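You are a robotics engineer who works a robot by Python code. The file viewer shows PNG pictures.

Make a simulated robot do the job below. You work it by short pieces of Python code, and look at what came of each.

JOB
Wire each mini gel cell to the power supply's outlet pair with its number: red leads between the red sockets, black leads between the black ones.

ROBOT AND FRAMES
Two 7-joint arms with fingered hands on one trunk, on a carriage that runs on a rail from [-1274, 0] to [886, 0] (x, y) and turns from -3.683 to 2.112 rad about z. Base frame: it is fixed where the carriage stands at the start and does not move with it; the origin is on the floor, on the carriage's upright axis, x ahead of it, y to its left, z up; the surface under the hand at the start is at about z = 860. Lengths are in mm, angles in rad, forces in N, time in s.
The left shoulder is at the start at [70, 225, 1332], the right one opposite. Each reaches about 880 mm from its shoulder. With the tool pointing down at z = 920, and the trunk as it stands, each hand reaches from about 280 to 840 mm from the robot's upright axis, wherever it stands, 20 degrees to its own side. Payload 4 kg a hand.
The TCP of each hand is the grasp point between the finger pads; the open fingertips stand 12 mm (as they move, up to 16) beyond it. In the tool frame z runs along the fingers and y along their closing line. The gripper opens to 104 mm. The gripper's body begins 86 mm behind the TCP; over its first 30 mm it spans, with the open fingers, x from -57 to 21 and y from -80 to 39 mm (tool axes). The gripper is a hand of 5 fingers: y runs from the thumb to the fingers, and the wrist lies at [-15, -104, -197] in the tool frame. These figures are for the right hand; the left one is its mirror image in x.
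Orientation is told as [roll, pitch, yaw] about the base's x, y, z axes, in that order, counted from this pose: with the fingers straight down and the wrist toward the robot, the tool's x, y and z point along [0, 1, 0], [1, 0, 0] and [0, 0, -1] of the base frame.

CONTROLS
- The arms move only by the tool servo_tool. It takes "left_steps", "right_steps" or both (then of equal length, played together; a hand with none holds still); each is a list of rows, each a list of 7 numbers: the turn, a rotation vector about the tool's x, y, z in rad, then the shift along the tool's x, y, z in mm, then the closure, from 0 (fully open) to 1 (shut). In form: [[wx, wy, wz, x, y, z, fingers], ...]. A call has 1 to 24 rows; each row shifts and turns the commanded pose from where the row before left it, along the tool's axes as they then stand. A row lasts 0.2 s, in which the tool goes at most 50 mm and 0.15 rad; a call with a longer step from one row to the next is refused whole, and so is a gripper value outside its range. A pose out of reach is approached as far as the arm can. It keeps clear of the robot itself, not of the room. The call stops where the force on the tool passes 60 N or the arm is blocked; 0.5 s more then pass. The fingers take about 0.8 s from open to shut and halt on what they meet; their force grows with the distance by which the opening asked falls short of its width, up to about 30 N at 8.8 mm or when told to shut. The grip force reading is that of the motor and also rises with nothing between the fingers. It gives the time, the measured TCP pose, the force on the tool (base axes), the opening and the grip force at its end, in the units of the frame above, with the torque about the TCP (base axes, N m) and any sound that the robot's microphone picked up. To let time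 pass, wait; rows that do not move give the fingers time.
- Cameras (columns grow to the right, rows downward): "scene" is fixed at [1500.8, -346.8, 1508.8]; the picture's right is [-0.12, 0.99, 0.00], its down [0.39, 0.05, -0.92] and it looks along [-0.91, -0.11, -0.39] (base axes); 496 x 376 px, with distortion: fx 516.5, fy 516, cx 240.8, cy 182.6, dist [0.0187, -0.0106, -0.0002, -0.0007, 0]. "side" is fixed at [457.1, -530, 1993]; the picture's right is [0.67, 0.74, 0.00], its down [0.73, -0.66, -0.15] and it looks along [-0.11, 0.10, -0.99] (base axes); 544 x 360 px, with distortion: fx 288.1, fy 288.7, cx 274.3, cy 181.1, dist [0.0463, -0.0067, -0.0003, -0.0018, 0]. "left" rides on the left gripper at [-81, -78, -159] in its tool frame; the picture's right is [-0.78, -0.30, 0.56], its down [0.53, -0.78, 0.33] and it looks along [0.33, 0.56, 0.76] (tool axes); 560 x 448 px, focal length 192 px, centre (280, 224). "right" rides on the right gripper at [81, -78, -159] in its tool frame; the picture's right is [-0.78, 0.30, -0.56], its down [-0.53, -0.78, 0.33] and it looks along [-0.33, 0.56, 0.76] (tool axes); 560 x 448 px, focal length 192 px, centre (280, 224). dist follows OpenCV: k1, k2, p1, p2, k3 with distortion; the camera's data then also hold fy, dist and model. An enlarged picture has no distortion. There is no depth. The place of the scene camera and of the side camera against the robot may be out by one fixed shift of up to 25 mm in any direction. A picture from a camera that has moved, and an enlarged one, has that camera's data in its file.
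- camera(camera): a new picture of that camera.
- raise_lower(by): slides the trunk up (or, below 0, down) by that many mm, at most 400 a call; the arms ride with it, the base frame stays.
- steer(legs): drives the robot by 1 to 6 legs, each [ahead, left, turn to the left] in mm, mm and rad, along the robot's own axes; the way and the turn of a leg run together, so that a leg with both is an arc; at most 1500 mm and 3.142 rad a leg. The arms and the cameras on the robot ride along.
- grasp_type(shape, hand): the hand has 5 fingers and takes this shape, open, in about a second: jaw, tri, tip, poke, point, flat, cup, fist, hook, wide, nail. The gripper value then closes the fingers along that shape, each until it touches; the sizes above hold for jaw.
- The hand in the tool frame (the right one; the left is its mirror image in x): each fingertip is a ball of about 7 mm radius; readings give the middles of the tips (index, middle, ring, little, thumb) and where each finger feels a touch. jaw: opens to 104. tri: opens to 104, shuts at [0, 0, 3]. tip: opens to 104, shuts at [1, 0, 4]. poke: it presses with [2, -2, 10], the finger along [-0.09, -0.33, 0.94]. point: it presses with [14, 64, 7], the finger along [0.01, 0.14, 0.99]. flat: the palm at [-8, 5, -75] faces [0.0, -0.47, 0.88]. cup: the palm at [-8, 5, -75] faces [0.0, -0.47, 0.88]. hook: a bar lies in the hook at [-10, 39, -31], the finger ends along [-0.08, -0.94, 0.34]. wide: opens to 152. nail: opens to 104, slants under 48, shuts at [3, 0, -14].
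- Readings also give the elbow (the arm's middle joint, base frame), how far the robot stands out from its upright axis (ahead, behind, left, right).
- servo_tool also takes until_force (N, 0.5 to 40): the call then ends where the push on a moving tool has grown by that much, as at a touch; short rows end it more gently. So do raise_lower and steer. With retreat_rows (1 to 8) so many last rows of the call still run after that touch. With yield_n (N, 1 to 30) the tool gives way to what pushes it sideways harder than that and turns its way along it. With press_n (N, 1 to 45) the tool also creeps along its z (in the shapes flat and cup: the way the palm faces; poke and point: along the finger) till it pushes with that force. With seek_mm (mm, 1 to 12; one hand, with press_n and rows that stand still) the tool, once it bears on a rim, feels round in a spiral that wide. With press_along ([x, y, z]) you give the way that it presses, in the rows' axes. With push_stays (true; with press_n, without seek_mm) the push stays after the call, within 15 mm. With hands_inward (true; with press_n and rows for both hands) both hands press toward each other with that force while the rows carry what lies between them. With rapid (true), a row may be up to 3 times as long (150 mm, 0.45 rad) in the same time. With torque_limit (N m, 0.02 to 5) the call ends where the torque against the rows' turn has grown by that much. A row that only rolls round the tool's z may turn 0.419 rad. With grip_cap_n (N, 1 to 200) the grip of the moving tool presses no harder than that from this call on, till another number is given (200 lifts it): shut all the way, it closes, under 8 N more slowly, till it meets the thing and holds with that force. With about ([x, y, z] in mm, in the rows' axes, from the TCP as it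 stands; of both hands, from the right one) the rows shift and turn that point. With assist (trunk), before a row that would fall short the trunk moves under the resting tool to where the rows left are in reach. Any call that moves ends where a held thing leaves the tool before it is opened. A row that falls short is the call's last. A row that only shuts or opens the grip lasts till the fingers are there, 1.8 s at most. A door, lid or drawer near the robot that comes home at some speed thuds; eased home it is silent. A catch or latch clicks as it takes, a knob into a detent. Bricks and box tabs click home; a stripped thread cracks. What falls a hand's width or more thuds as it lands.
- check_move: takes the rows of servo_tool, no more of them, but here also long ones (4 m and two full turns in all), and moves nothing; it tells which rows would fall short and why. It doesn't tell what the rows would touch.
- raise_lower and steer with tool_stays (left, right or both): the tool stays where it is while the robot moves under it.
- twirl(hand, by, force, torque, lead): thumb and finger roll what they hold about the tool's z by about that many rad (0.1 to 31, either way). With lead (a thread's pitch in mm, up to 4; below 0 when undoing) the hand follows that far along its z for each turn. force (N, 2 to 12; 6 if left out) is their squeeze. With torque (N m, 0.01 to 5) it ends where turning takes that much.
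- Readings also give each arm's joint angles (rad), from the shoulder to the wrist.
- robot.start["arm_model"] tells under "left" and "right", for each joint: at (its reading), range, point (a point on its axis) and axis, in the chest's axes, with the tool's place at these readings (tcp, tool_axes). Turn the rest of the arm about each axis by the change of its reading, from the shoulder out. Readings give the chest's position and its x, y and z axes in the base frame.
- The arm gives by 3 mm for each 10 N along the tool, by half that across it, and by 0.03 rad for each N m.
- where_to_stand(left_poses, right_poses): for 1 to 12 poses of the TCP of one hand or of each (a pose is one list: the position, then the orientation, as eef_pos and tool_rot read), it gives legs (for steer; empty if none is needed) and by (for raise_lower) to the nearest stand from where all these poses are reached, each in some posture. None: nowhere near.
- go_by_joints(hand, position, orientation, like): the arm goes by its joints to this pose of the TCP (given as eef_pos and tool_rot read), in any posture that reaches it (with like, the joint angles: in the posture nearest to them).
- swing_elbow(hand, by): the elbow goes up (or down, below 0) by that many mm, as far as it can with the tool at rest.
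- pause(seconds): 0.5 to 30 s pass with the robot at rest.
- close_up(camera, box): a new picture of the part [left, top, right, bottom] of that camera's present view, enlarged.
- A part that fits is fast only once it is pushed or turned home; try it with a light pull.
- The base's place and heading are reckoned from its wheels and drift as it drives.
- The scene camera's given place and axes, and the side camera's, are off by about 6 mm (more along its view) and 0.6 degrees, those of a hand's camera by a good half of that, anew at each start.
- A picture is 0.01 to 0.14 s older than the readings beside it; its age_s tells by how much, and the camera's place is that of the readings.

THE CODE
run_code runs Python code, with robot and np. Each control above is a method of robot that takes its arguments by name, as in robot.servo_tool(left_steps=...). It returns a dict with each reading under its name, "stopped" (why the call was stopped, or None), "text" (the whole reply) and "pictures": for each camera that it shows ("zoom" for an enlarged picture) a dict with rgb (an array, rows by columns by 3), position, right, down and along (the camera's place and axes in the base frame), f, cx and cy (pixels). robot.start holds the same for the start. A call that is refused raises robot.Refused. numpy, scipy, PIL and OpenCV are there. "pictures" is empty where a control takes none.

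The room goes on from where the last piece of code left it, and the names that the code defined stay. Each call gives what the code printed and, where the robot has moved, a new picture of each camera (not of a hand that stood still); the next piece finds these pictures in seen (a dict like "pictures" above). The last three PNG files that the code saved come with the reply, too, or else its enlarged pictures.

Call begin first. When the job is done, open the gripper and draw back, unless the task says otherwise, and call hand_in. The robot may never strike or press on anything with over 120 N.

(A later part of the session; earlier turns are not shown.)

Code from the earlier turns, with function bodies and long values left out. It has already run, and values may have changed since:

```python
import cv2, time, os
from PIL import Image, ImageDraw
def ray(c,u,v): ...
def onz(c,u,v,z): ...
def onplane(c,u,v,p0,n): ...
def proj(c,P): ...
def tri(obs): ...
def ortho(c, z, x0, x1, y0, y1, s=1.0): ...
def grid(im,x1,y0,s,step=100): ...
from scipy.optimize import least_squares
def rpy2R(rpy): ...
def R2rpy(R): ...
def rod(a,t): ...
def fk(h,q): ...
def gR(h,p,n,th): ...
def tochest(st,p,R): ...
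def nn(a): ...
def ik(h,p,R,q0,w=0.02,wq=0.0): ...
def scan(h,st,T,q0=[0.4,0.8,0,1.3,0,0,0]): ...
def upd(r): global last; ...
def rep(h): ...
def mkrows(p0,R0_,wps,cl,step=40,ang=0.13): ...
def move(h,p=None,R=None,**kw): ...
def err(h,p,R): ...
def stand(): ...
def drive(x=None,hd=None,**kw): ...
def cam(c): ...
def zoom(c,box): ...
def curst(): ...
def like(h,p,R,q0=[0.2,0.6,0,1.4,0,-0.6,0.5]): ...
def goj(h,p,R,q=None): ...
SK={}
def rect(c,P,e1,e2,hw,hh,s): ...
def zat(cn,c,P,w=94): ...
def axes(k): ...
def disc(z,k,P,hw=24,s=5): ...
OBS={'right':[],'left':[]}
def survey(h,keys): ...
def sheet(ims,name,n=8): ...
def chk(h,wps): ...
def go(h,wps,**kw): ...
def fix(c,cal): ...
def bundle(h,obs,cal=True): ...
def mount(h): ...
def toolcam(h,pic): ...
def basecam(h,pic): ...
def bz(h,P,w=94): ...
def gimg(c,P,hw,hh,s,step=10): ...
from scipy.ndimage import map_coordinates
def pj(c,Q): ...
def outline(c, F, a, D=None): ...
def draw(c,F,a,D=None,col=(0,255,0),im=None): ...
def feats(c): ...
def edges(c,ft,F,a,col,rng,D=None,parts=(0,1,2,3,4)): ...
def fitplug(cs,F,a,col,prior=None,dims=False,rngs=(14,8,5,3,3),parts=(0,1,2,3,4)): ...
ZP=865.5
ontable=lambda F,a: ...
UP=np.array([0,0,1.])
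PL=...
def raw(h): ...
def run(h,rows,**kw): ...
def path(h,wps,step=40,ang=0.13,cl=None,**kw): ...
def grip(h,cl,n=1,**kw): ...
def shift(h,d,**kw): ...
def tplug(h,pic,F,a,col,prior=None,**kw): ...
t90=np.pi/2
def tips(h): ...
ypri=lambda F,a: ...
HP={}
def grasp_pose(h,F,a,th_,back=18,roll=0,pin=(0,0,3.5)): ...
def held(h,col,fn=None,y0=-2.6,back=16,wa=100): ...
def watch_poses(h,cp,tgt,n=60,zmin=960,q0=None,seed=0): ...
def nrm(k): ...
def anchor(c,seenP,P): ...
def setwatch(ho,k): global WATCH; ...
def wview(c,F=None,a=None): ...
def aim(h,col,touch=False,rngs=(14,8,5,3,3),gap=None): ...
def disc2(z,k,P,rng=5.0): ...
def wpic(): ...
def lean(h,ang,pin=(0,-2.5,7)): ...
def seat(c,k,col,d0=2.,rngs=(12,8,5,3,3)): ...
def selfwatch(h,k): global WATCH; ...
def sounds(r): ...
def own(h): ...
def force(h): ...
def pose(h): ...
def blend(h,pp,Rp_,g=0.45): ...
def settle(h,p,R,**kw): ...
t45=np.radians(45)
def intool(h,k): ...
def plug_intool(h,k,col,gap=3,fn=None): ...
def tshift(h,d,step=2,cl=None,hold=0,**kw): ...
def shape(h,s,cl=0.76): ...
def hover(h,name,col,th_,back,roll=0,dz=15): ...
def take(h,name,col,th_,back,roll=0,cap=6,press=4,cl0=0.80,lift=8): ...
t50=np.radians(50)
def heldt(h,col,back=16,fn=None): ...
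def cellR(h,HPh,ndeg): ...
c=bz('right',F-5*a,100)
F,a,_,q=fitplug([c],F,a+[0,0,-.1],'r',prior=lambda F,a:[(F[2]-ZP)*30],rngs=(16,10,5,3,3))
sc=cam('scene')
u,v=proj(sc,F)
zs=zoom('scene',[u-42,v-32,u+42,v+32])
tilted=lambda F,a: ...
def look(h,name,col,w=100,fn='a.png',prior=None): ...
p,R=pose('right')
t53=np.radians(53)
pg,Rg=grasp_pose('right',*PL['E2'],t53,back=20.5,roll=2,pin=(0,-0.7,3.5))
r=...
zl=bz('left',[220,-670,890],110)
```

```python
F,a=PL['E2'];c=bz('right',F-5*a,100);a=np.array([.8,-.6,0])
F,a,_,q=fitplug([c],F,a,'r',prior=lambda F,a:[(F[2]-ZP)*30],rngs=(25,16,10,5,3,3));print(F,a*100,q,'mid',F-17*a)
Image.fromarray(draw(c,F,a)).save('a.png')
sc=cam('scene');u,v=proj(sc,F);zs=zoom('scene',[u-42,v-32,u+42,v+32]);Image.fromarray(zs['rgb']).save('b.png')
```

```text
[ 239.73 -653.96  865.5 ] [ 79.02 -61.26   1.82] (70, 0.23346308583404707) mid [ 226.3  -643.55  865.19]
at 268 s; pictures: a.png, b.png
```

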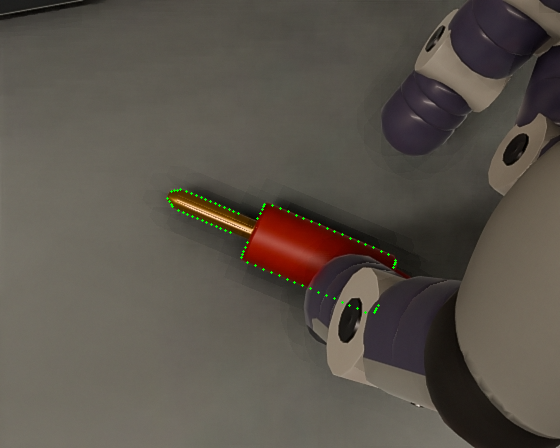

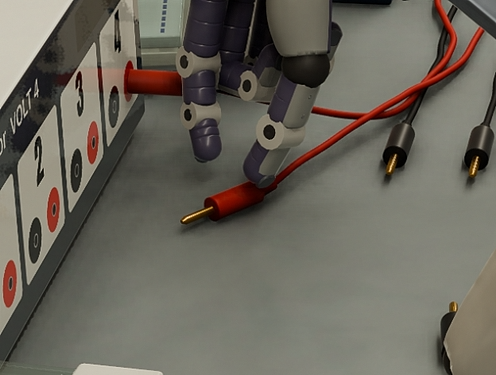

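```python
a[2]=0;PL['E2']=(F,a/np.linalg.norm(a))
p,R=pose('right');go('right',[(p+[3,8,40],R),([240,-600,1000],R)]);shape('right','tri',0.78)
pg,Rg=grasp_pose('right',*PL['E2'],t90,back=17,roll=0,pin=(0,-0.7,3.5))
go('right',[(pg+[5,25,110],Rg)])
r=move('right',pg+[3,8,45],Rg,step=8,until_force=3.5)
if not r['stopped']: r=move('right',pg+[0,0,16],Rg,step=5,until_force=3.5)
rep('right');look('right','E2','r')
take('right','E2','r',t90,17,0,cap=9,press=6)
```

```text
right pos [226.1, -644.0, 884.1] rot [0.002, -0.004, -2.228] F [0.6, 0.3, -0.7] w 23.9 gf 0.0 q [-0.11  0.32  0.31  1.6  -0.24 -1.27  1.13] stop None
E2 [ 240.2  -652.67  865.5 ] [ 78.23 -62.29  -0.06] (73, 0.4448897906563521)
STOPPED stopped in row 8 (right hand): the force on the tool changed by as much as was asked; the commanded pose now lies on the row's line, as far along as the tool got
right pos [226.4, -643.5, 871.4] rot [-0.004, 0.002, -2.238] F [0.7, 0.2, 0.8] w 22.3 gf 0.2 q [-0.1   0.31  0.31  1.55 -0.25 -1.25  1.14] stop stopped in row 8 (right hand): the force on the tool changed by as much as was asked; the commanded pose now lies on the row's line, as far along as the tool got
  tips [8.5, 18.2, 4.4] [-8.3, 16.5, 4.0] [-0.5, -18.7, 3.0] touch None
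right pos [226.8, -643.8, 871.9] rot [0.005, 0.004, -2.243] F [0.6, 1.22, 6.14] w 4.5 gf 6.6 q [-0.1   0.31  0.31  1.55 -0.25 -1.24  1.15] stop None
  tips [8.4, 7.4, 3.8] [-9.6, 7.6, 4.7] [0.5, -16.6, 3.4] touch [[8.0, 3.8, 8.4], [-10.2, 3.0, 8.2], None, None, [1.8, -17.1, 10.4]]
right pos [225.5, -643.2, 877.4] rot [0.004, 0.005, -2.246] F [0.5, -0.9, 0.6] w 2.7 gf 8.9 q [-0.1   0.31  0.32  1.57 -0.25 -1.26  1.14] stop None
  tips [8.0, 8.3, 3.5] [-8.4, 6.9, 4.5] [-0.4, -13.4, 4.1] touch [[9.0, 3.2, 5.3], [-8.6, 2.1, 4.1], None, None, [-0.1, -7.4, 4.5]]
held F [16.79 -1.71  6.51] a [99.78  5.85  3.26] tip [34.75 -0.66  7.1 ] (66, 0.31446699664362887)
at 285 s; pictures: scene, right, side, a.png, b.png
```

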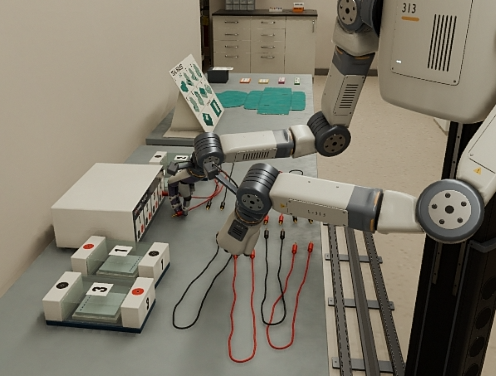

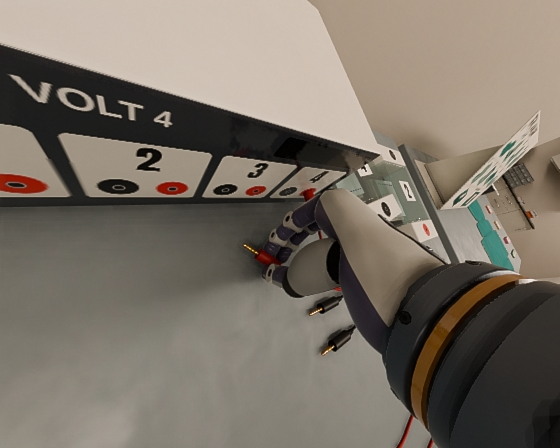

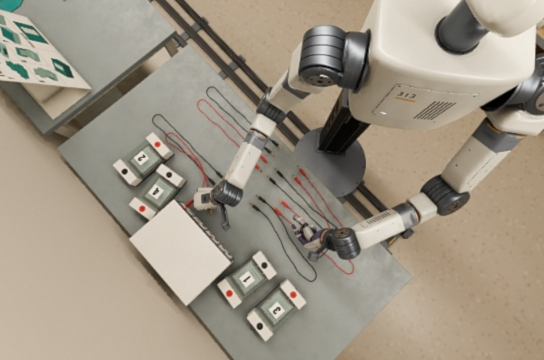

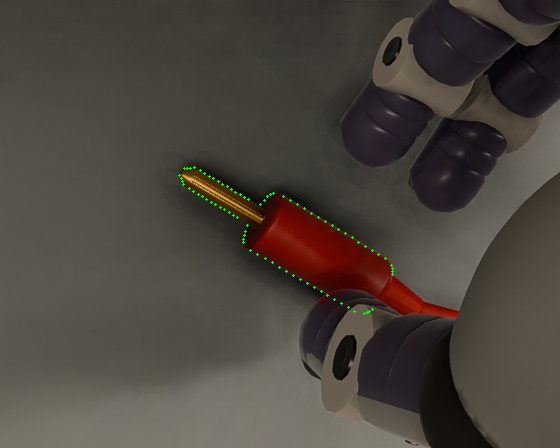

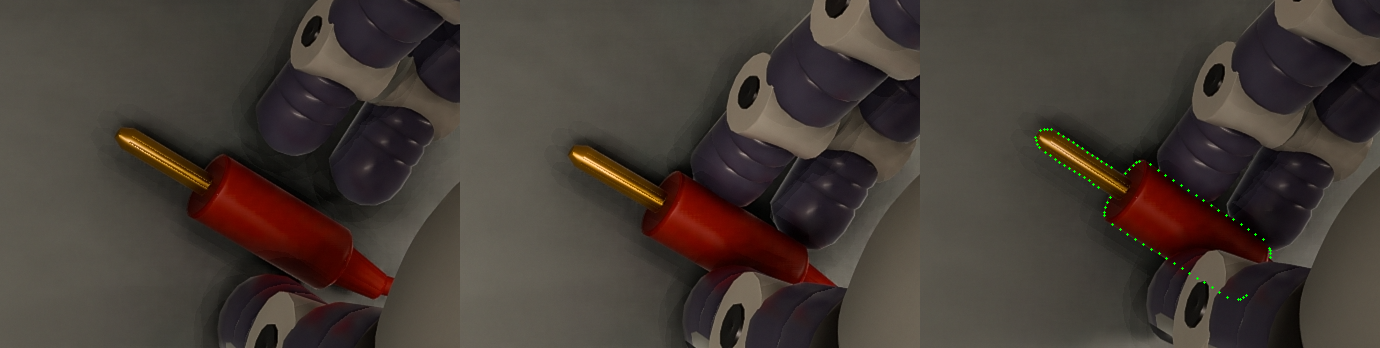

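```python
def alignR(h,a,pd,nd):
    a=np.array(a,float);a/=np.linalg.norm(a);pd=np.array(pd,float);nd=np.array(nd,float)
    e=np.array([1.,0,0])*(1 if h=='right' else -1)-np.array([0,0,1.]);nt=np.cross(a,[0,1,0]);nt*=np.sign(nt@e)/np.linalg.norm(nt)
    return np.stack([pd,nd,np.cross(pd,nd)],1)@np.stack([a,nt,np.cross(a,nt)],1).T
def tipt(h): return HP[h][0]+18*HP[h][1]
def bshift(h,d,**kw): return tshift(h,pose(h)[1].T@np.array(d,float),**kw)
def tosupply(h,k,col,via=None,gap=24):
    sx=1 if h=='right' else -1
    Rk=alignR(h,HP[h][1]+[sx,0,0],[0,-1,0],UP);pk=SK[k]+[0,gap,0]-Rk@tipt(h);p,R=pose(h)
    wps=[(p+[0,4,905-p[2]+12] if p[2]<905 else p,R)]+(via or [])+[(pk+[0,14,12],Rk),(pk,Rk)]
    go(h,wps,step=15,ang=0.1);rep(h);tips(h)
    return held(h,col)
def enter(h,col,depth=12,fmax=7):
    k=WATCH['k'];n=nrm(k);ims=[];lat=lambda o:o-n*(o@n)
    off,im=aim(h,col);ims.append(im)
    bshift(h,-lat(off)*.8+n*(5-off@n),step=4,hold=1)
    off,im=aim(h,col);ims.append(im)
    if np.linalg.norm(lat(off))>0.8:
        bshift(h,-lat(off)*.8,hold=1);off,im=aim(h,col);ims.append(im)
    g=off@n;p0=pose(h)[0]
    r=bshift(h,-n*(g+5),step=1,until_force=2.2);rep(h);went=-(raw(h)[0]-p0)@n-g;print('went in about',round(went,1))
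    ims.append(wview(wpic()));sheet(ims,'a.png',len(ims));return r,went
setwatch('left','s3r')
Image.fromarray(tosupply('right','s3r','r')).save('b.png')
r,went=enter('right','r')
```

```text
disc off [7.77 0.   7.9 ] (np.float64(9.439585536902548), np.float64(0.15194617528579385))
right pos [245.6, -645.6, 904.2] rot [0.014, -0.001, -3.112] F [-0.5, -0.5, -0.2] w 2.7 gf 8.6 q [ 0.24  0.19  0.38  1.35 -0.56 -1.76  1.72] stop None
  tips [8.0, 8.3, 3.5] [-8.4, 6.9, 4.5] [-0.4, -13.4, 4.1] touch [[9.1, 2.4, 5.1], [-7.9, 3.4, 4.9], None, None, [-0.1, -7.5, 4.6]]
held F [16.62 -1.61  7.06] a [99.82  5.27  2.85] tip [34.59 -0.66  7.57] (66, 0.2901966674289429)
tip-socket [ 0.95 24.8  -4.16] kin [-0.41 24.16 -1.15] a [  1.12 -99.91   3.99] (37, 0.2791626406433902)
tip-socket [ 0.36  4.3  -1.  ] kin [-0.73  4.54  2.28] a [ -1.62 -99.98   1.13] (36, 0.31067241324835926)
tip-socket [-0.06  4.54  0.16] kin [-1.83  5.04  2.42] a [ -1.17 -99.98   1.37] (36, 0.291471163010756)
right pos [245.6, -672.2, 908.9] rot [0.012, -0.001, -3.11] F [0.0, 1.3, -0.2] w 2.7 gf 8.7 q [ 0.31  0.22  0.38  1.25 -0.56 -1.73  1.72] stop stopped in row 10 (right hand): the force on the tool changed by as much as was asked; the commanded pose now lies on the row's line, as far along as the tool got
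went in about 2.9
at 294 s; pictures: scene, right, side, b.png, a.png
```

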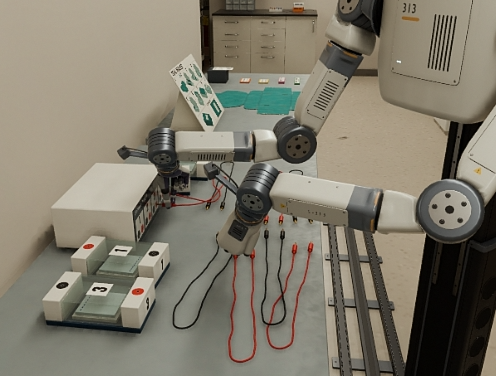

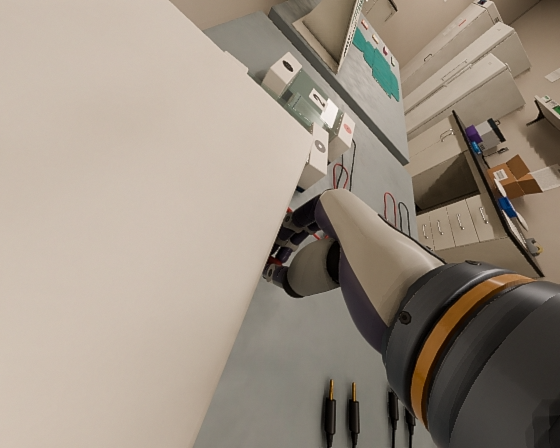

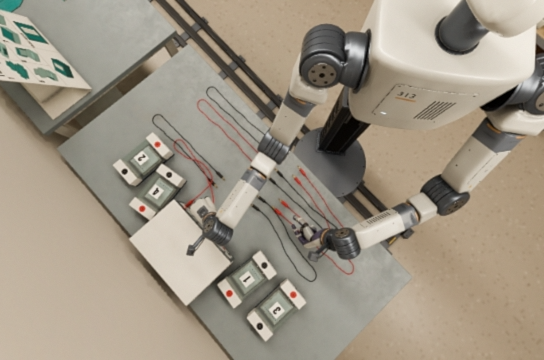

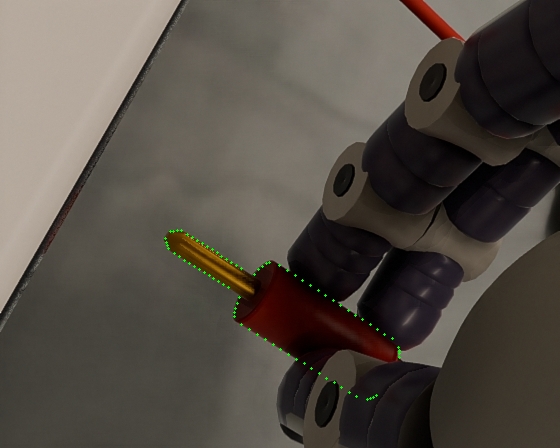

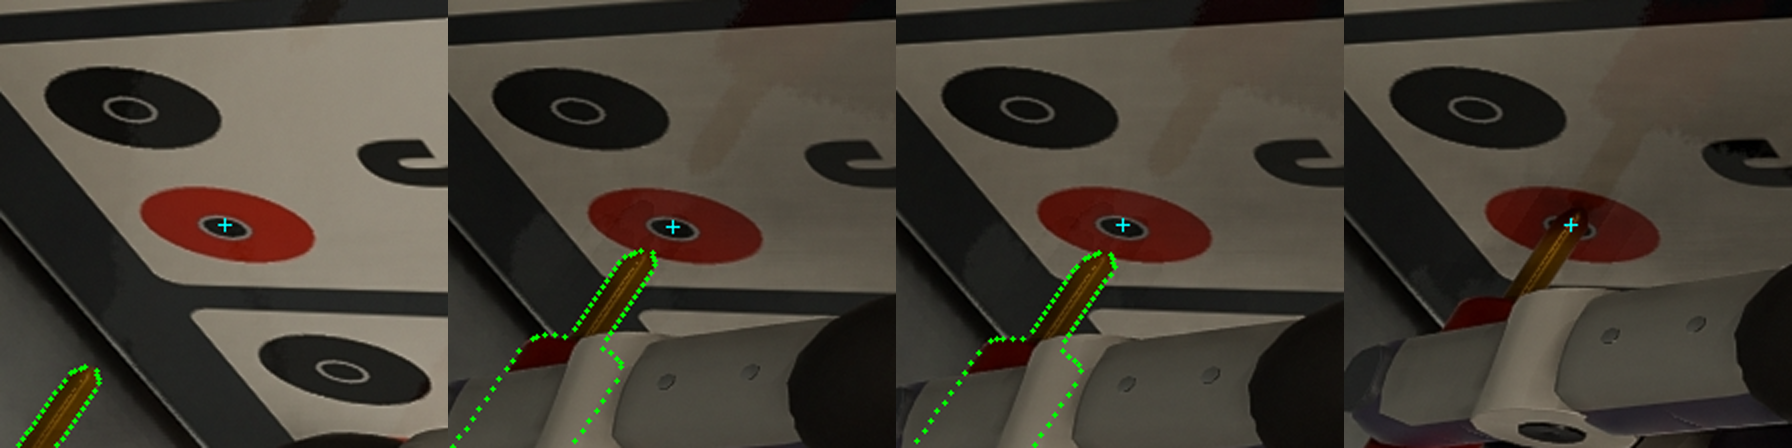

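```python
c=wpic();u,v=pj(c,SK['s3r'])
im=c['rgb'][int(v)-50:int(v)+70,int(u)-60:int(u)+60].astype(float);im=np.clip(255*(im/140)**.8,0,255).astype(np.uint8)
sc=cam('scene');u,v=proj(sc,SK['s3r']+[0,10,0]);zs=zoom('scene',[u-41,v-31,u+42,v+32])
Image.fromarray(np.hstack([cv2.resize(im,(600,600),interpolation=cv2.INTER_CUBIC),cv2.resize(zs['rgb'][90:290,120:320],(600,600),interpolation=cv2.INTER_CUBIC)])).save('a.png')
grip('right',1.0,2);rep('right');print(WATCH['c'],WATCH['r'])
```

```text
right pos [245.6, -672.2, 908.8] rot [0.012, -0.001, -3.11] F [-0.31, 1.38, -0.45] w 2.7 gf 9.5 q [ 0.31  0.22  0.38  1.25 -0.56 -1.73  1.72] stop None
{'position': array([ 584.14, -492.03, 1133.18]), 'right': array([-0.8 , -0.52,  0.29]), 'down': array([-0.47,  0.85,  0.24]), 'along': array([-0.37,  0.06, -0.93])} 9.927126463963507
at 294 s; pictures: scene, side, a.png
```

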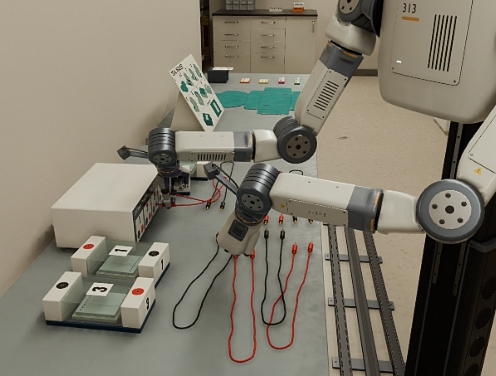

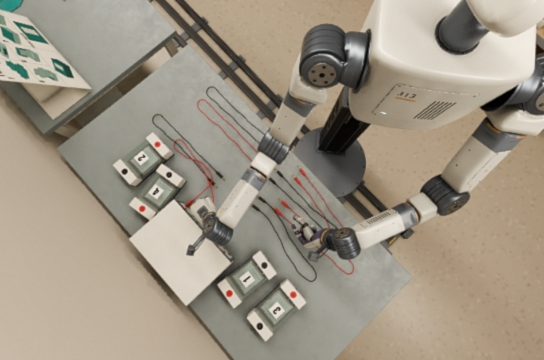

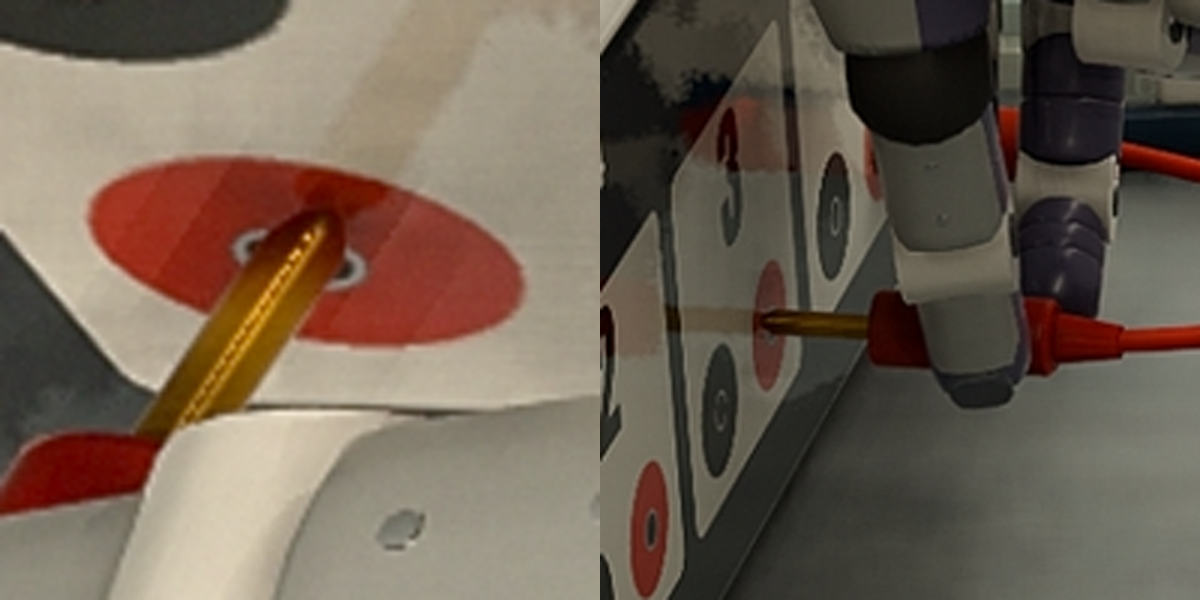

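```python
def aimtouch(h,col):
    k=WATCH['k'];n=nrm(k);p,R=raw(h);F0=p+R@HP[h][0];a0=R@HP[h][1];c=wpic()
    T0=F0+18*a0;F0=F0-n*((T0-SK[k])@n);best=None
    for d in (0,2,-2):
        Fi=F0+d*n;Ti=Fi+18*a0
        F,a,_,q=fitplug([c],Fi,a0,col,prior=lambda F,a:np.r_[(F+18*a-Ti)*0.2,(a-a0)*120],rngs=(14,8,5,3,3),parts=(1,2,4))
        sc=q[0]-15*q[1]
        if best is None or sc>best[0]:best=(sc,F,a,q)
    _,F,a,q=best;T=F+18*a;d=T-c['position'];T=c['position']+d*((SK[k]+.3*n-c['position'])@n)/(d@n)
    off=T-SK[k];print('contact off',off,q,'kin',T0-SK[k]);return off-n*(off@n),wview(c,F,a)
off,im1=aimtouch('right','r');Image.fromarray(im1).save('a.png')
```

```text
contact off [2.24 0.3  1.58] (36, 0.33246201511102735) kin [-0.84 -2.42  2.54]
at 294 s; pictures: a.png
```

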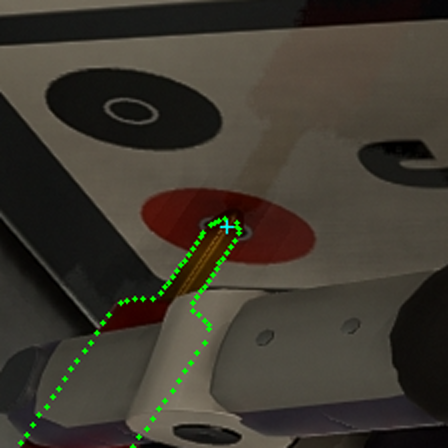

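```python
def aimtouch(h,col):
    k=WATCH['k'];n=nrm(k);p,R=raw(h);F0=p+R@HP[h][0];a0=R@HP[h][1];c=wpic()
    T0=F0+18*a0;F0=F0-n*((T0-SK[k])@n);best=None;ls=SK[k]-c['position'];ls/=np.linalg.norm(ls)
    for d in (0,2,-2):
        Fi=F0+d*n;Ti=Fi+18*a0
        F,a,_,q=fitplug([c],Fi,a0,col,prior=lambda F,a:np.r_[(F+18*a-Ti)*0.1,(F+18*a-SK[k])@ls*1,(a-a0)*60,(a-a0)@ls*400],rngs=(14,8,5,3,3),parts=(1,2))
        sc=q[0]-15*q[1]
        if best is None or sc>best[0]:best=(sc,F,a,q)
    _,F,a,q=best;T=F+18*a;d=T-c['position'];T=c['position']+d*((SK[k]+.3*n-c['position'])@n)/(d@n)
    off=T-SK[k];print('contact off',off,q,'kin',T0-SK[k]);return off-n*(off@n),wview(c,F,a)
off,im1=aimtouch('right','r')
c=wpic();u,v=pj(c,SK['s3r']);print('manual',onplane(c,u+4.5,v-9.8,SK['s3r']+[0,.3,0],[0,1,0])-SK['s3r'])
def retry(h,off,adv=5):
    n=nrm(WATCH['k']);p0=raw(h)[0]
    bshift(h,n*3.5,step=2);bshift(h,-np.array(off,float),step=2,hold=2)
    r=bshift(h,-n*(3.5+adv),step=1,until_force=2.5);rep(h);print('beyond contact',round(-(raw(h)[0]-p0)@n,1));return r
r=retry('right',[3.8,0,2.4])
sheet([im1,wview(wpic())],'a.png',2)
```

```text
contact off [4.06 0.3  2.71] (28, 0.23642017240072788) kin [-0.84 -2.42  2.54]
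manual [5.53 0.3  3.38]
right pos [242.5, -675.2, 906.3] rot [0.013, -0.003, -3.11] F [0.2, 0.3, 1.1] w 2.4 gf 9.0 q [ 0.32  0.23  0.39  1.22 -0.56 -1.71  1.72] stop None
beyond contact 3.0
at 298 s; pictures: scene, right, side, a.png
```

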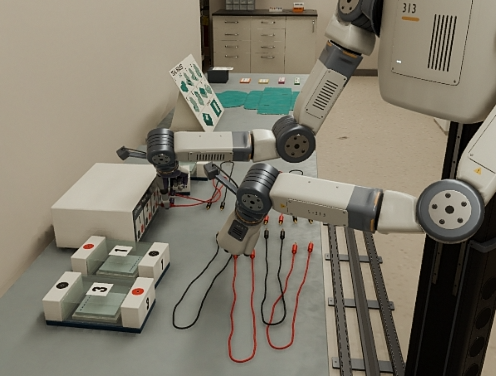

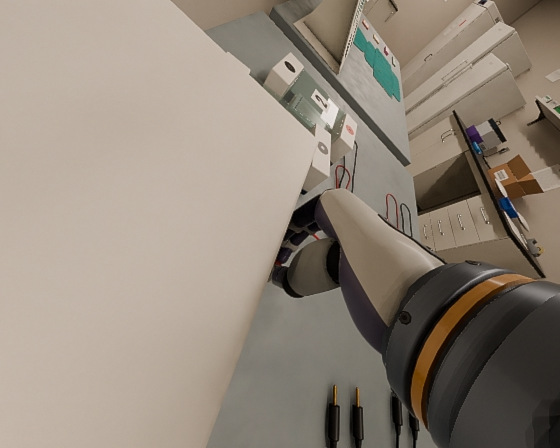

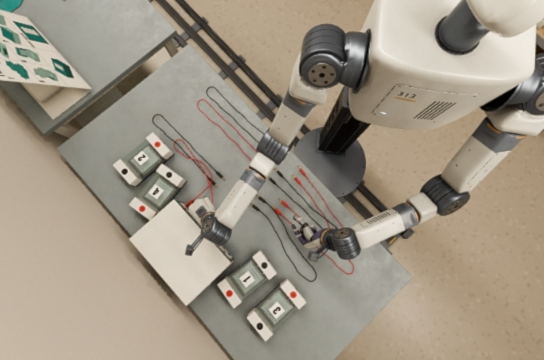

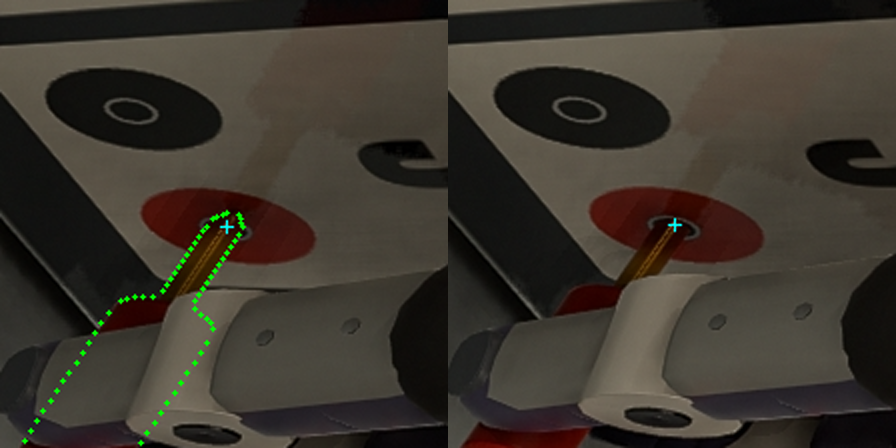

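```python
def deepen(h,d=8.5,f=5):
    n=nrm(WATCH['k']);r=bshift(h,-n*d,step=1,until_force=f);grip(h,1.0,2);rep(h);tips(h)
def unload(h,n):
    f=force(h)@n
    if f>1.5: bshift(h,n*min(f*.45,10),step=2,hold=2)
def release_sup(h,k):
    unload(h,nrm(k));grip(h,0.84,2);rep(h);p,R=pose(h)
    go(h,[(p+[0,5,25],R),(SK[k]+[0,75,70],gR(h,[0,-1,0],UP,np.radians(65)))],step=14)
def lineup(h,k,col,th_,back,pin,gap,nd=UP,cl=0.77,appr=None):
    n=nrm(k);Rq=gR(h,-n,nd,th_);pin=np.array(pin,float)*[1 if h=='right' else -1,1,1];pq=SK[k]+n*(gap+back)-Rq@pin;nd=np.array(nd,float)
    go(h,[(pq+nd*30+n*20,Rq)],step=25,cl=cl);settle(h,pq+nd*9+n*3,Rq,step=8)
    F,a=plug_intool(h,k,col,gap);d=F-back*a-pin;tshift(h,d,step=3,hold=1)
    F,a=plug_intool(h,k,col,gap,'b.png');d=F-back*a-pin;print('rest',d)
    if np.linalg.norm(d)>0.9: tshift(h,d,step=2,hold=1)
    rep(h);HP[h]=(pin+back*a,a)
deepen('right');im=wview(wpic());release_sup('right','s3r')
zl=wpic();F,a=seat(zl,'s3r','r',6);sheet([im,wview(zl,F,a)],'a.png',2)
shape('right','tip',0.77)
lineup('right','s3r','r',t50,17,(1.2,-1,2.6),(F-SK['s3r'])[1]-2)
```

```text
right pos [242.8, -680.3, 905.8] rot [0.017, 0.0, -3.111] F [-0.62, -0.87, 0.94] w 2.3 gf 9.6 q [ 0.33  0.23  0.39  1.2  -0.56 -1.71  1.73] stop None
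  tips [9.4, 7.8, 3.8] [-8.4, 6.9, 4.5] [-0.7, -13.4, 3.3] touch [[8.9, 3.3, 4.6], [-7.9, 1.6, 4.5], None, None, [0.0, -9.5, 4.7]]
right pos [242.8, -680.2, 906.0] rot [0.02, -0.002, -3.112] F [-0.29, -0.14, 0.36] w 17.0 gf 0.0 q [ 0.33  0.23  0.39  1.21 -0.56 -1.7   1.73] stop None
s3r gap 10.23 a [ -9.83 -99.45  -3.63] (50, 0.49713014918462134)
socket in tool: by range [19.95  0.52 27.09] by size [16.94  4.57 36.77] 81
plug in tool F [11.29  2.21 25.21] a(base) [ -0.62 -99.99   1.08] (50, 0.23153332364968132) boot [-15.74   2.07   2.97]
socket in tool: by range [22.38 -1.98 14.58] by size [19.21  2.35 24.55] 83
plug in tool F [13.19  0.41 14.06] a(base) [ -0.33 -99.99   1.26] (49, 0.1804751166721865) boot [-13.86   0.41  -8.16]
rest [-1.15  1.41  0.67]
right pos [242.3, -678.5, 896.6] rot [0.701, 0.0, 3.137] F [0.6, -0.4, 0.7] w 22.4 gf 0.1 q [-0.02  0.23  0.18  1.45 -0.68 -1.33  2.45] stop None
at 311 s; pictures: scene, right, side, a.png, b.png
```

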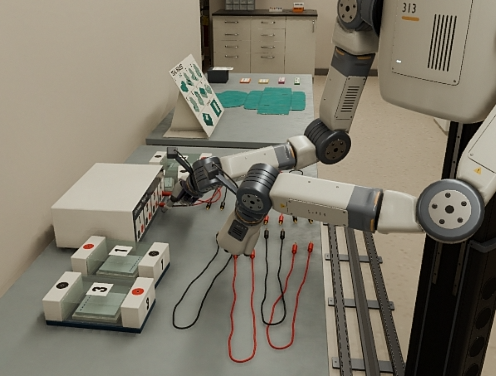

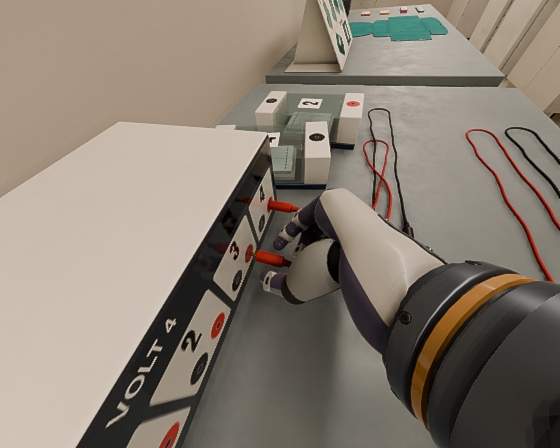

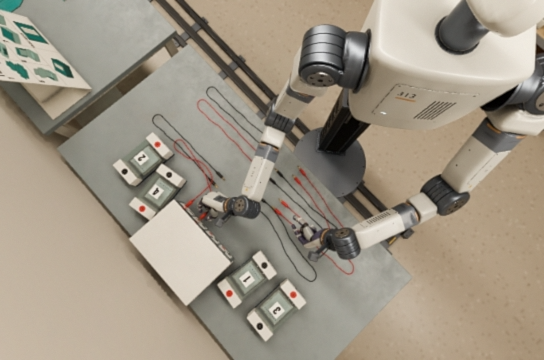

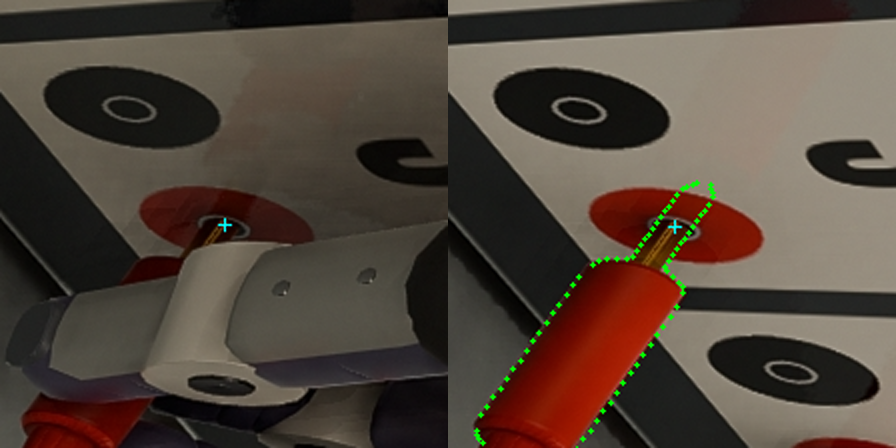

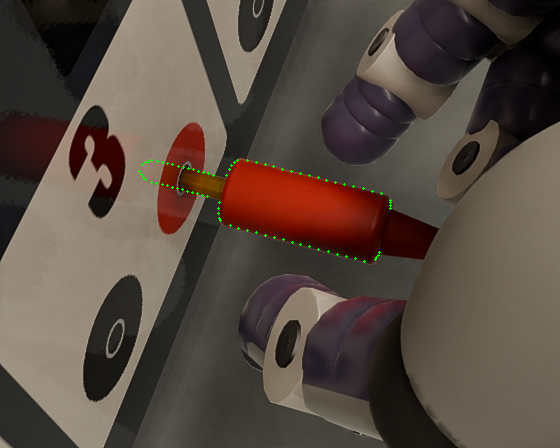

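```python
grip('right',1.0,6,grip_cap_n=14);rep('right');tips('right');ims=[own('right')]
r=bshift('right',[0,22,0],step=2,until_force=9);rep('right');tips('right');ims.append(heldt('right','r',17))
upd(robot.pause(seconds=3));rep('right');tips('right');ims.append(heldt('right','r',17))
sheet([i[100:448,50:510] for i in ims],'a.png',3)
```

```text
right pos [243.0, -679.8, 895.8] rot [0.701, -0.001, 3.137] F [0.37, 0.92, -0.16] w 2.4 gf 5.9 q [-0.02  0.23  0.18  1.45 -0.69 -1.33  2.46] stop None
  tips [1.0, 5.6, 3.4] [-7.7, -1.9, -59.4] [-2.9, -6.7, 2.3] touch [[3.0, 4.3, -2.9], None, None, None, [0.0, -5.2, -6.5]]
right pos [242.3, -671.9, 894.3] rot [0.701, -0.001, 3.138] F [-1.1, 5.7, 1.2] w 0.0 gf 14.8 q [-0.04  0.22  0.18  1.47 -0.69 -1.33  2.46] stop stopped in row 8 (right hand): the force on the tool changed by as much as was asked; the commanded pose now lies on the row's line, as far along as the tool got
  tips [1.3, 4.6, 2.7] [-7.7, -1.9, -59.4] [-3.4, -1.6, 1.2] touch [[2.2, 3.1, -2.2], None, None, None, None]
held F [20.02 -1.73  9.23] a [60.04 -0.35 79.97] tip [30.83 -1.8  23.62] (47, 0.19726091685308994)
right pos [242.5, -671.8, 894.7] rot [0.699, -0.002, 3.137] F [-1.06, 3.92, -1.37] w 0.0 gf 14.0 q [-0.04  0.22  0.18  1.47 -0.69 -1.33  2.46] stop None
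  tips [1.3, 4.6, 2.7] [-7.7, -1.9, -59.4] [-3.4, -1.6, 1.2] touch [[2.9, 3.2, -1.8], None, None, None, None]
held F [21.14  0.53 18.44] a [35.49 13.34 92.53] tip [27.53  2.93 35.09] (70, 0.6545936885642374)
at 319 s; pictures: scene, right, side, a.png
```

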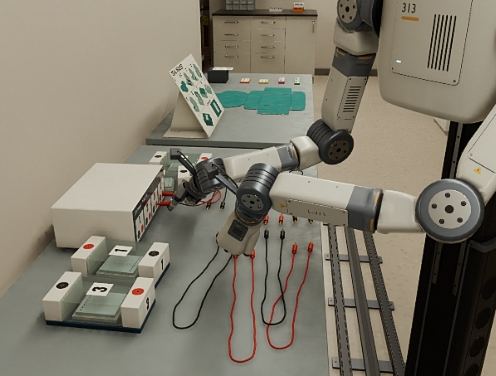

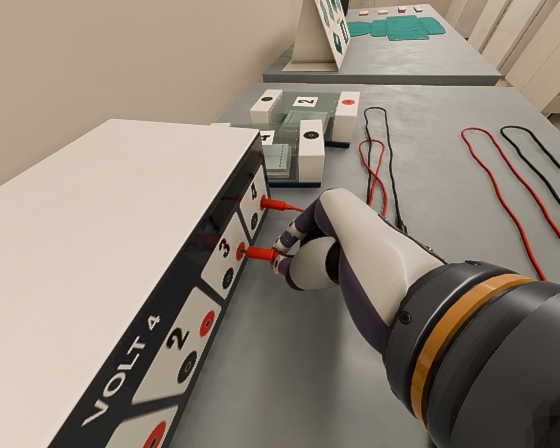

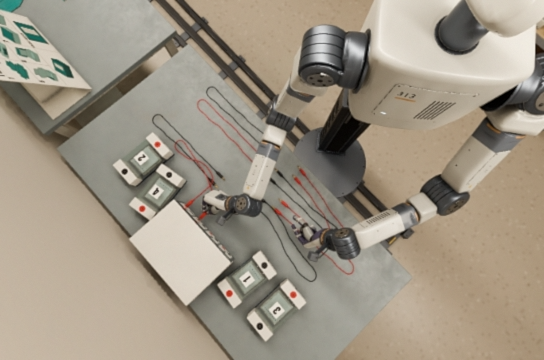

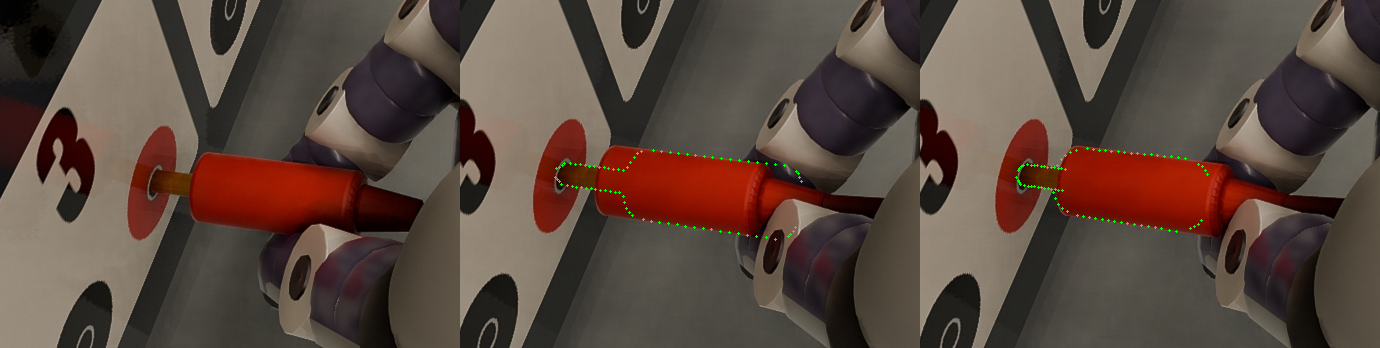

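```python
grip('right',0.77,3);rep('right')
def plug_intool(h,k,col,gap=3,fn=None):
    p,R=pose(h);n=nrm(k);A,B,zz=intool(h,k);a0=R.T@-n
    def pri(F,a):
        X=F+a*(((A-F)@a0)/(a@a0));return np.r_[(X-A)*10,(a-a0)*200]
    (F,a,_,q),c=tplug(h,zz,A-a0*gap,a0,col,prior=pri,rngs=(16,12,8,5,3,3),parts=(0,2,3))
    print('plug in tool F',F,'a(base)',R@a*100,q,'gap',round((A-F)@a0,1))
    if fn: Image.fromarray(draw(c,F,a)).save(fn)
    return F,a
def resurvey(h,keys):
    OBS[h]=[o for o in OBS[h] if False];survey(h,keys);res={}
    for o in OBS[h]:
        z=basecam(h,o['c']);d=o['xy'][0]*z['right']+o['xy'][1]*z['down']+z['along'];res[o['k']]=(z['position'],d/np.linalg.norm(d))
    return res
def onlevel(h,keys):
    out={}
    for k,(p,d) in resurvey(h,keys).items(): out[k]=p+d*(SK[k][2]-p[2])/d[2]-SK[k];print(k,out[k])
    return out
go('right',[([300,-640,935],gR('right',[0,-1,0],UP,t45))],step=12)
o=onlevel('right',['s1k','s1r','s2k','s2r','s3k','s4k','c4k','c2r'])
```

```text
right pos [242.1, -671.6, 894.0] rot [0.701, -0.003, 3.139] F [0.15, 0.73, -0.92] w 25.4 gf 0.0 q [-0.04  0.22  0.18  1.47 -0.69 -1.32  2.46] stop None
['s1k:9.6', 's1r:9.6', 's2k:9.5', 's2r:9.5', 's3k:9.3', 's4k:9.2', 'c4k:11.4', 'c2r:11.3']
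s1k [-2.94  0.81  0.  ]
s1r [-2.76  0.24  0.  ]
s2k [-3.14 -0.63  0.  ]
s2r [-3.05 -1.18  0.  ]
s3k [-2.93 -1.71  0.  ]
s4k [-2.62 -2.89  0.  ]
c4k [1.4  0.81 0.  ]
c2r [2.14 0.88 0.  ]
at 323 s; pictures: scene, right, side, 560_zoom.png, 561_zoom.png, 562_zoom.png
```

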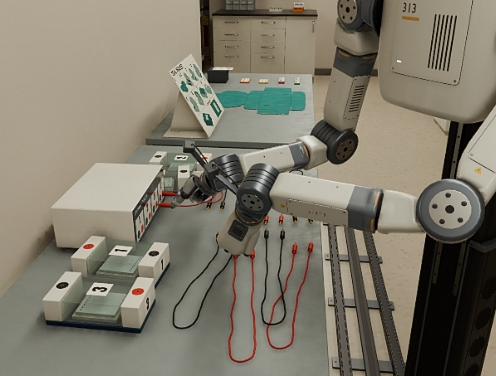

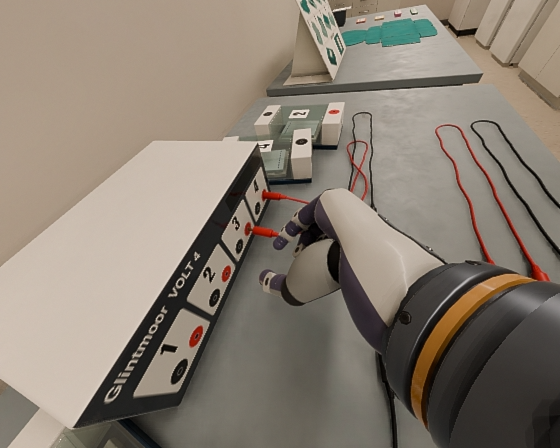

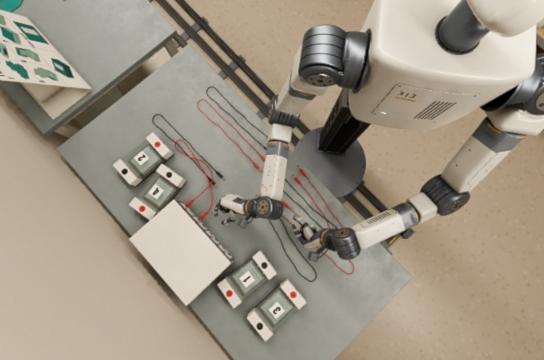

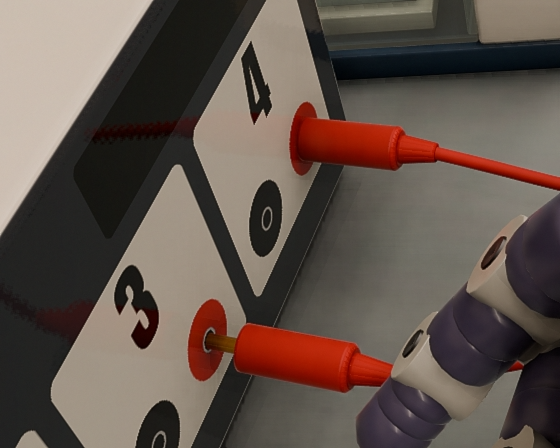

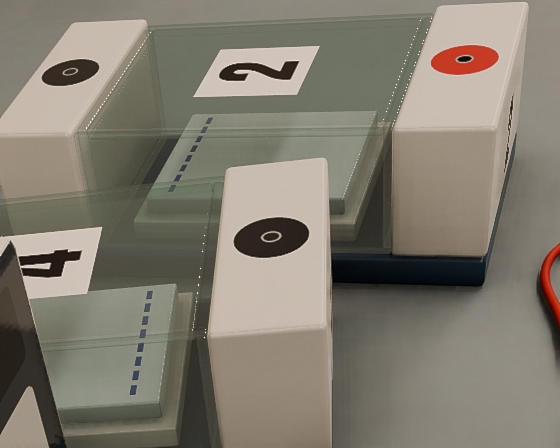

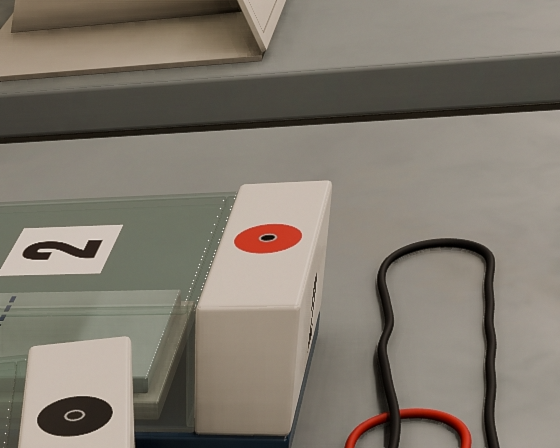

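```python
SKEYS=[f's{i}{c}' for i in (1,2,3,4) for c in 'kr']
def updsup(o):
    ks=[k for k in o if k[0]=='s'];x=np.array([SK[k][0] for k in ks]);dy=np.array([o[k][1] for k in ks]);dx=np.mean([o[k][0] for k in ks])
    co=np.polyfit(x,dy,1) if np.ptp(x)>60 else [0,dy.mean()]
    for k in SKEYS: SK[k]=SK[k]+[dx,np.polyval(co,SK[k][0]),0]
    print({k:SK[k].round(1).tolist() for k in SKEYS})
updsup(o)
import inspect
def disc2(z,k,P,rng=5.0):
    e1,e2=axes(k);s=6;hw=22;r0=9.8 if k[0]=='s' else 11.5
    im=rect(z,P,e1,e2,hw,hw,s);g=cv2.GaussianBlur(im[...,1].astype(float),(0,0),1.5);g=np.log(g+25)
    ph=np.linspace(0,2*np.pi,90,endpoint=False);U=np.stack([np.cos(ph),np.sin(ph)],1)
    def samp(Q): return map_coordinates(g,[(Q[...,1]+hw)*s-.5,(Q[...,0]+hw)*s-.5],order=1,mode='nearest')
    G=np.stack(np.meshgrid(np.arange(-rng,rng+.1,.5),np.arange(-rng,rng+.1,.5)),-1).reshape(-1,2)
    sc=np.clip(samp(G[:,None]+(r0+1.2)*U)-samp(G[:,None]+(r0-1.2)*U),0,.6).mean(1);c=G[sc.argmax()];r=r0
    for it in range(3):
        rs=np.arange(r-2,r+2.01,.1);pr=np.exp(samp(c+rs[None,:,None]*U[:,None,:]));d=pr[:,6:]-pr[:,:-6];j=d.argmax(1);st=d.max(1)
        ok=(st>.5*np.percentile(st,70))&(j>0)&(j<d.shape[1]-1);Q=(c+rs[3:-3][j][:,None]*U)[ok]
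        so=least_squares(lambda x:np.linalg.norm(Q-x[:2],axis=1)-x[2],[*c,r],loss='cauchy',f_scale=.15);c=so.x[:2];r=so.x[2]
    return P+c[0]*e1+c[1]*e2,r,int((np.abs(so.fun)<.35).sum())
def intool(h,k):
    c=basecam(h,cam(h));u,v=proj(c,SK[k]+18*nrm(k));l=int(np.clip(u-47,0,466));t=int(np.clip(v-37,0,372))
    zz=zoom(h,[l,t,l+94,t+75]);z=basecam(h,zz);P,r,n=disc2(z,k,SK[k],rng=8);ct=toolcam(h,zz)
    M=np.stack([z[a] for a in('right','down','along')],1);Mt=np.stack([ct[a] for a in('right','down','along')],1)
    d=M.T@(P-z['position']);dd=M.T@(SK[k]-z['position'])
    A=ct['position']+Mt@d/np.linalg.norm(d)*np.linalg.norm(dd);p,R=pose(h)
    print('socket in tool',A,'kin',R.T@(SK[k]-p),'r',round(r,2),n);return A,None,zz
lineup('right','s3r','r',t50,16,(0.6,-1.2,3.4),9.5)
grip('right',1.0,6,grip_cap_n=7);rep('right');tips('right');Image.fromarray(own('right')).save('a.png')
```

```text
{'s1k': [415.4, -703.5, 901.0], 's1r': [385.5, -704.0, 900.7], 's2k': [345.6, -705.4, 898.9], 's2r': [315.5, -705.7, 899.0], 's3k': [275.3, -706.4, 899.0], 's3r': [245.3, -706.7, 899.1], 's4k': [205.0, -707.2, 899.2], 's4r': [174.9, -707.6, 899.1]}
socket in tool [17.68 -0.49 28.38] kin [16.94 -0.97 28.77] r 10.06 84
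plug in tool F [10.21 -0.64 22.26] a(base) [ -1.01 -99.99   0.49] (50, 0.4341585780556626) gap 9.7
socket in tool [20.51 -0.81 20.24] kin [19.68 -1.36 19.95] r 10.03 84
plug in tool F [13.   -0.95 14.05] a(base) [  -0.75 -100.      0.5 ] (50, 0.24511935015405573) gap 9.7
rest [0.11 0.1  0.4 ]
right pos [243.8, -678.9, 901.4] rot [0.702, 0.002, -3.138] F [-1.0, -0.4, -0.2] w 25.5 gf 0.1 q [-0.04  0.32  0.08  1.47 -0.6  -1.39  2.52] stop None
right pos [243.5, -678.8, 901.3] rot [0.699, -0.001, -3.139] F [-0.26, 0.06, -0.07] w 7.9 gf 6.9 q [-0.04  0.32  0.08  1.47 -0.6  -1.39  2.52] stop None
  tips [1.2, 9.7, 4.2] [-9.3, -3.6, -56.8] [-0.3, -12.0, 2.0] touch [[1.4, 5.1, 4.0], None, None, None, [0.9, -6.5, 1.9]]
at 330 s; pictures: scene, right, side, b.png, a.png
```

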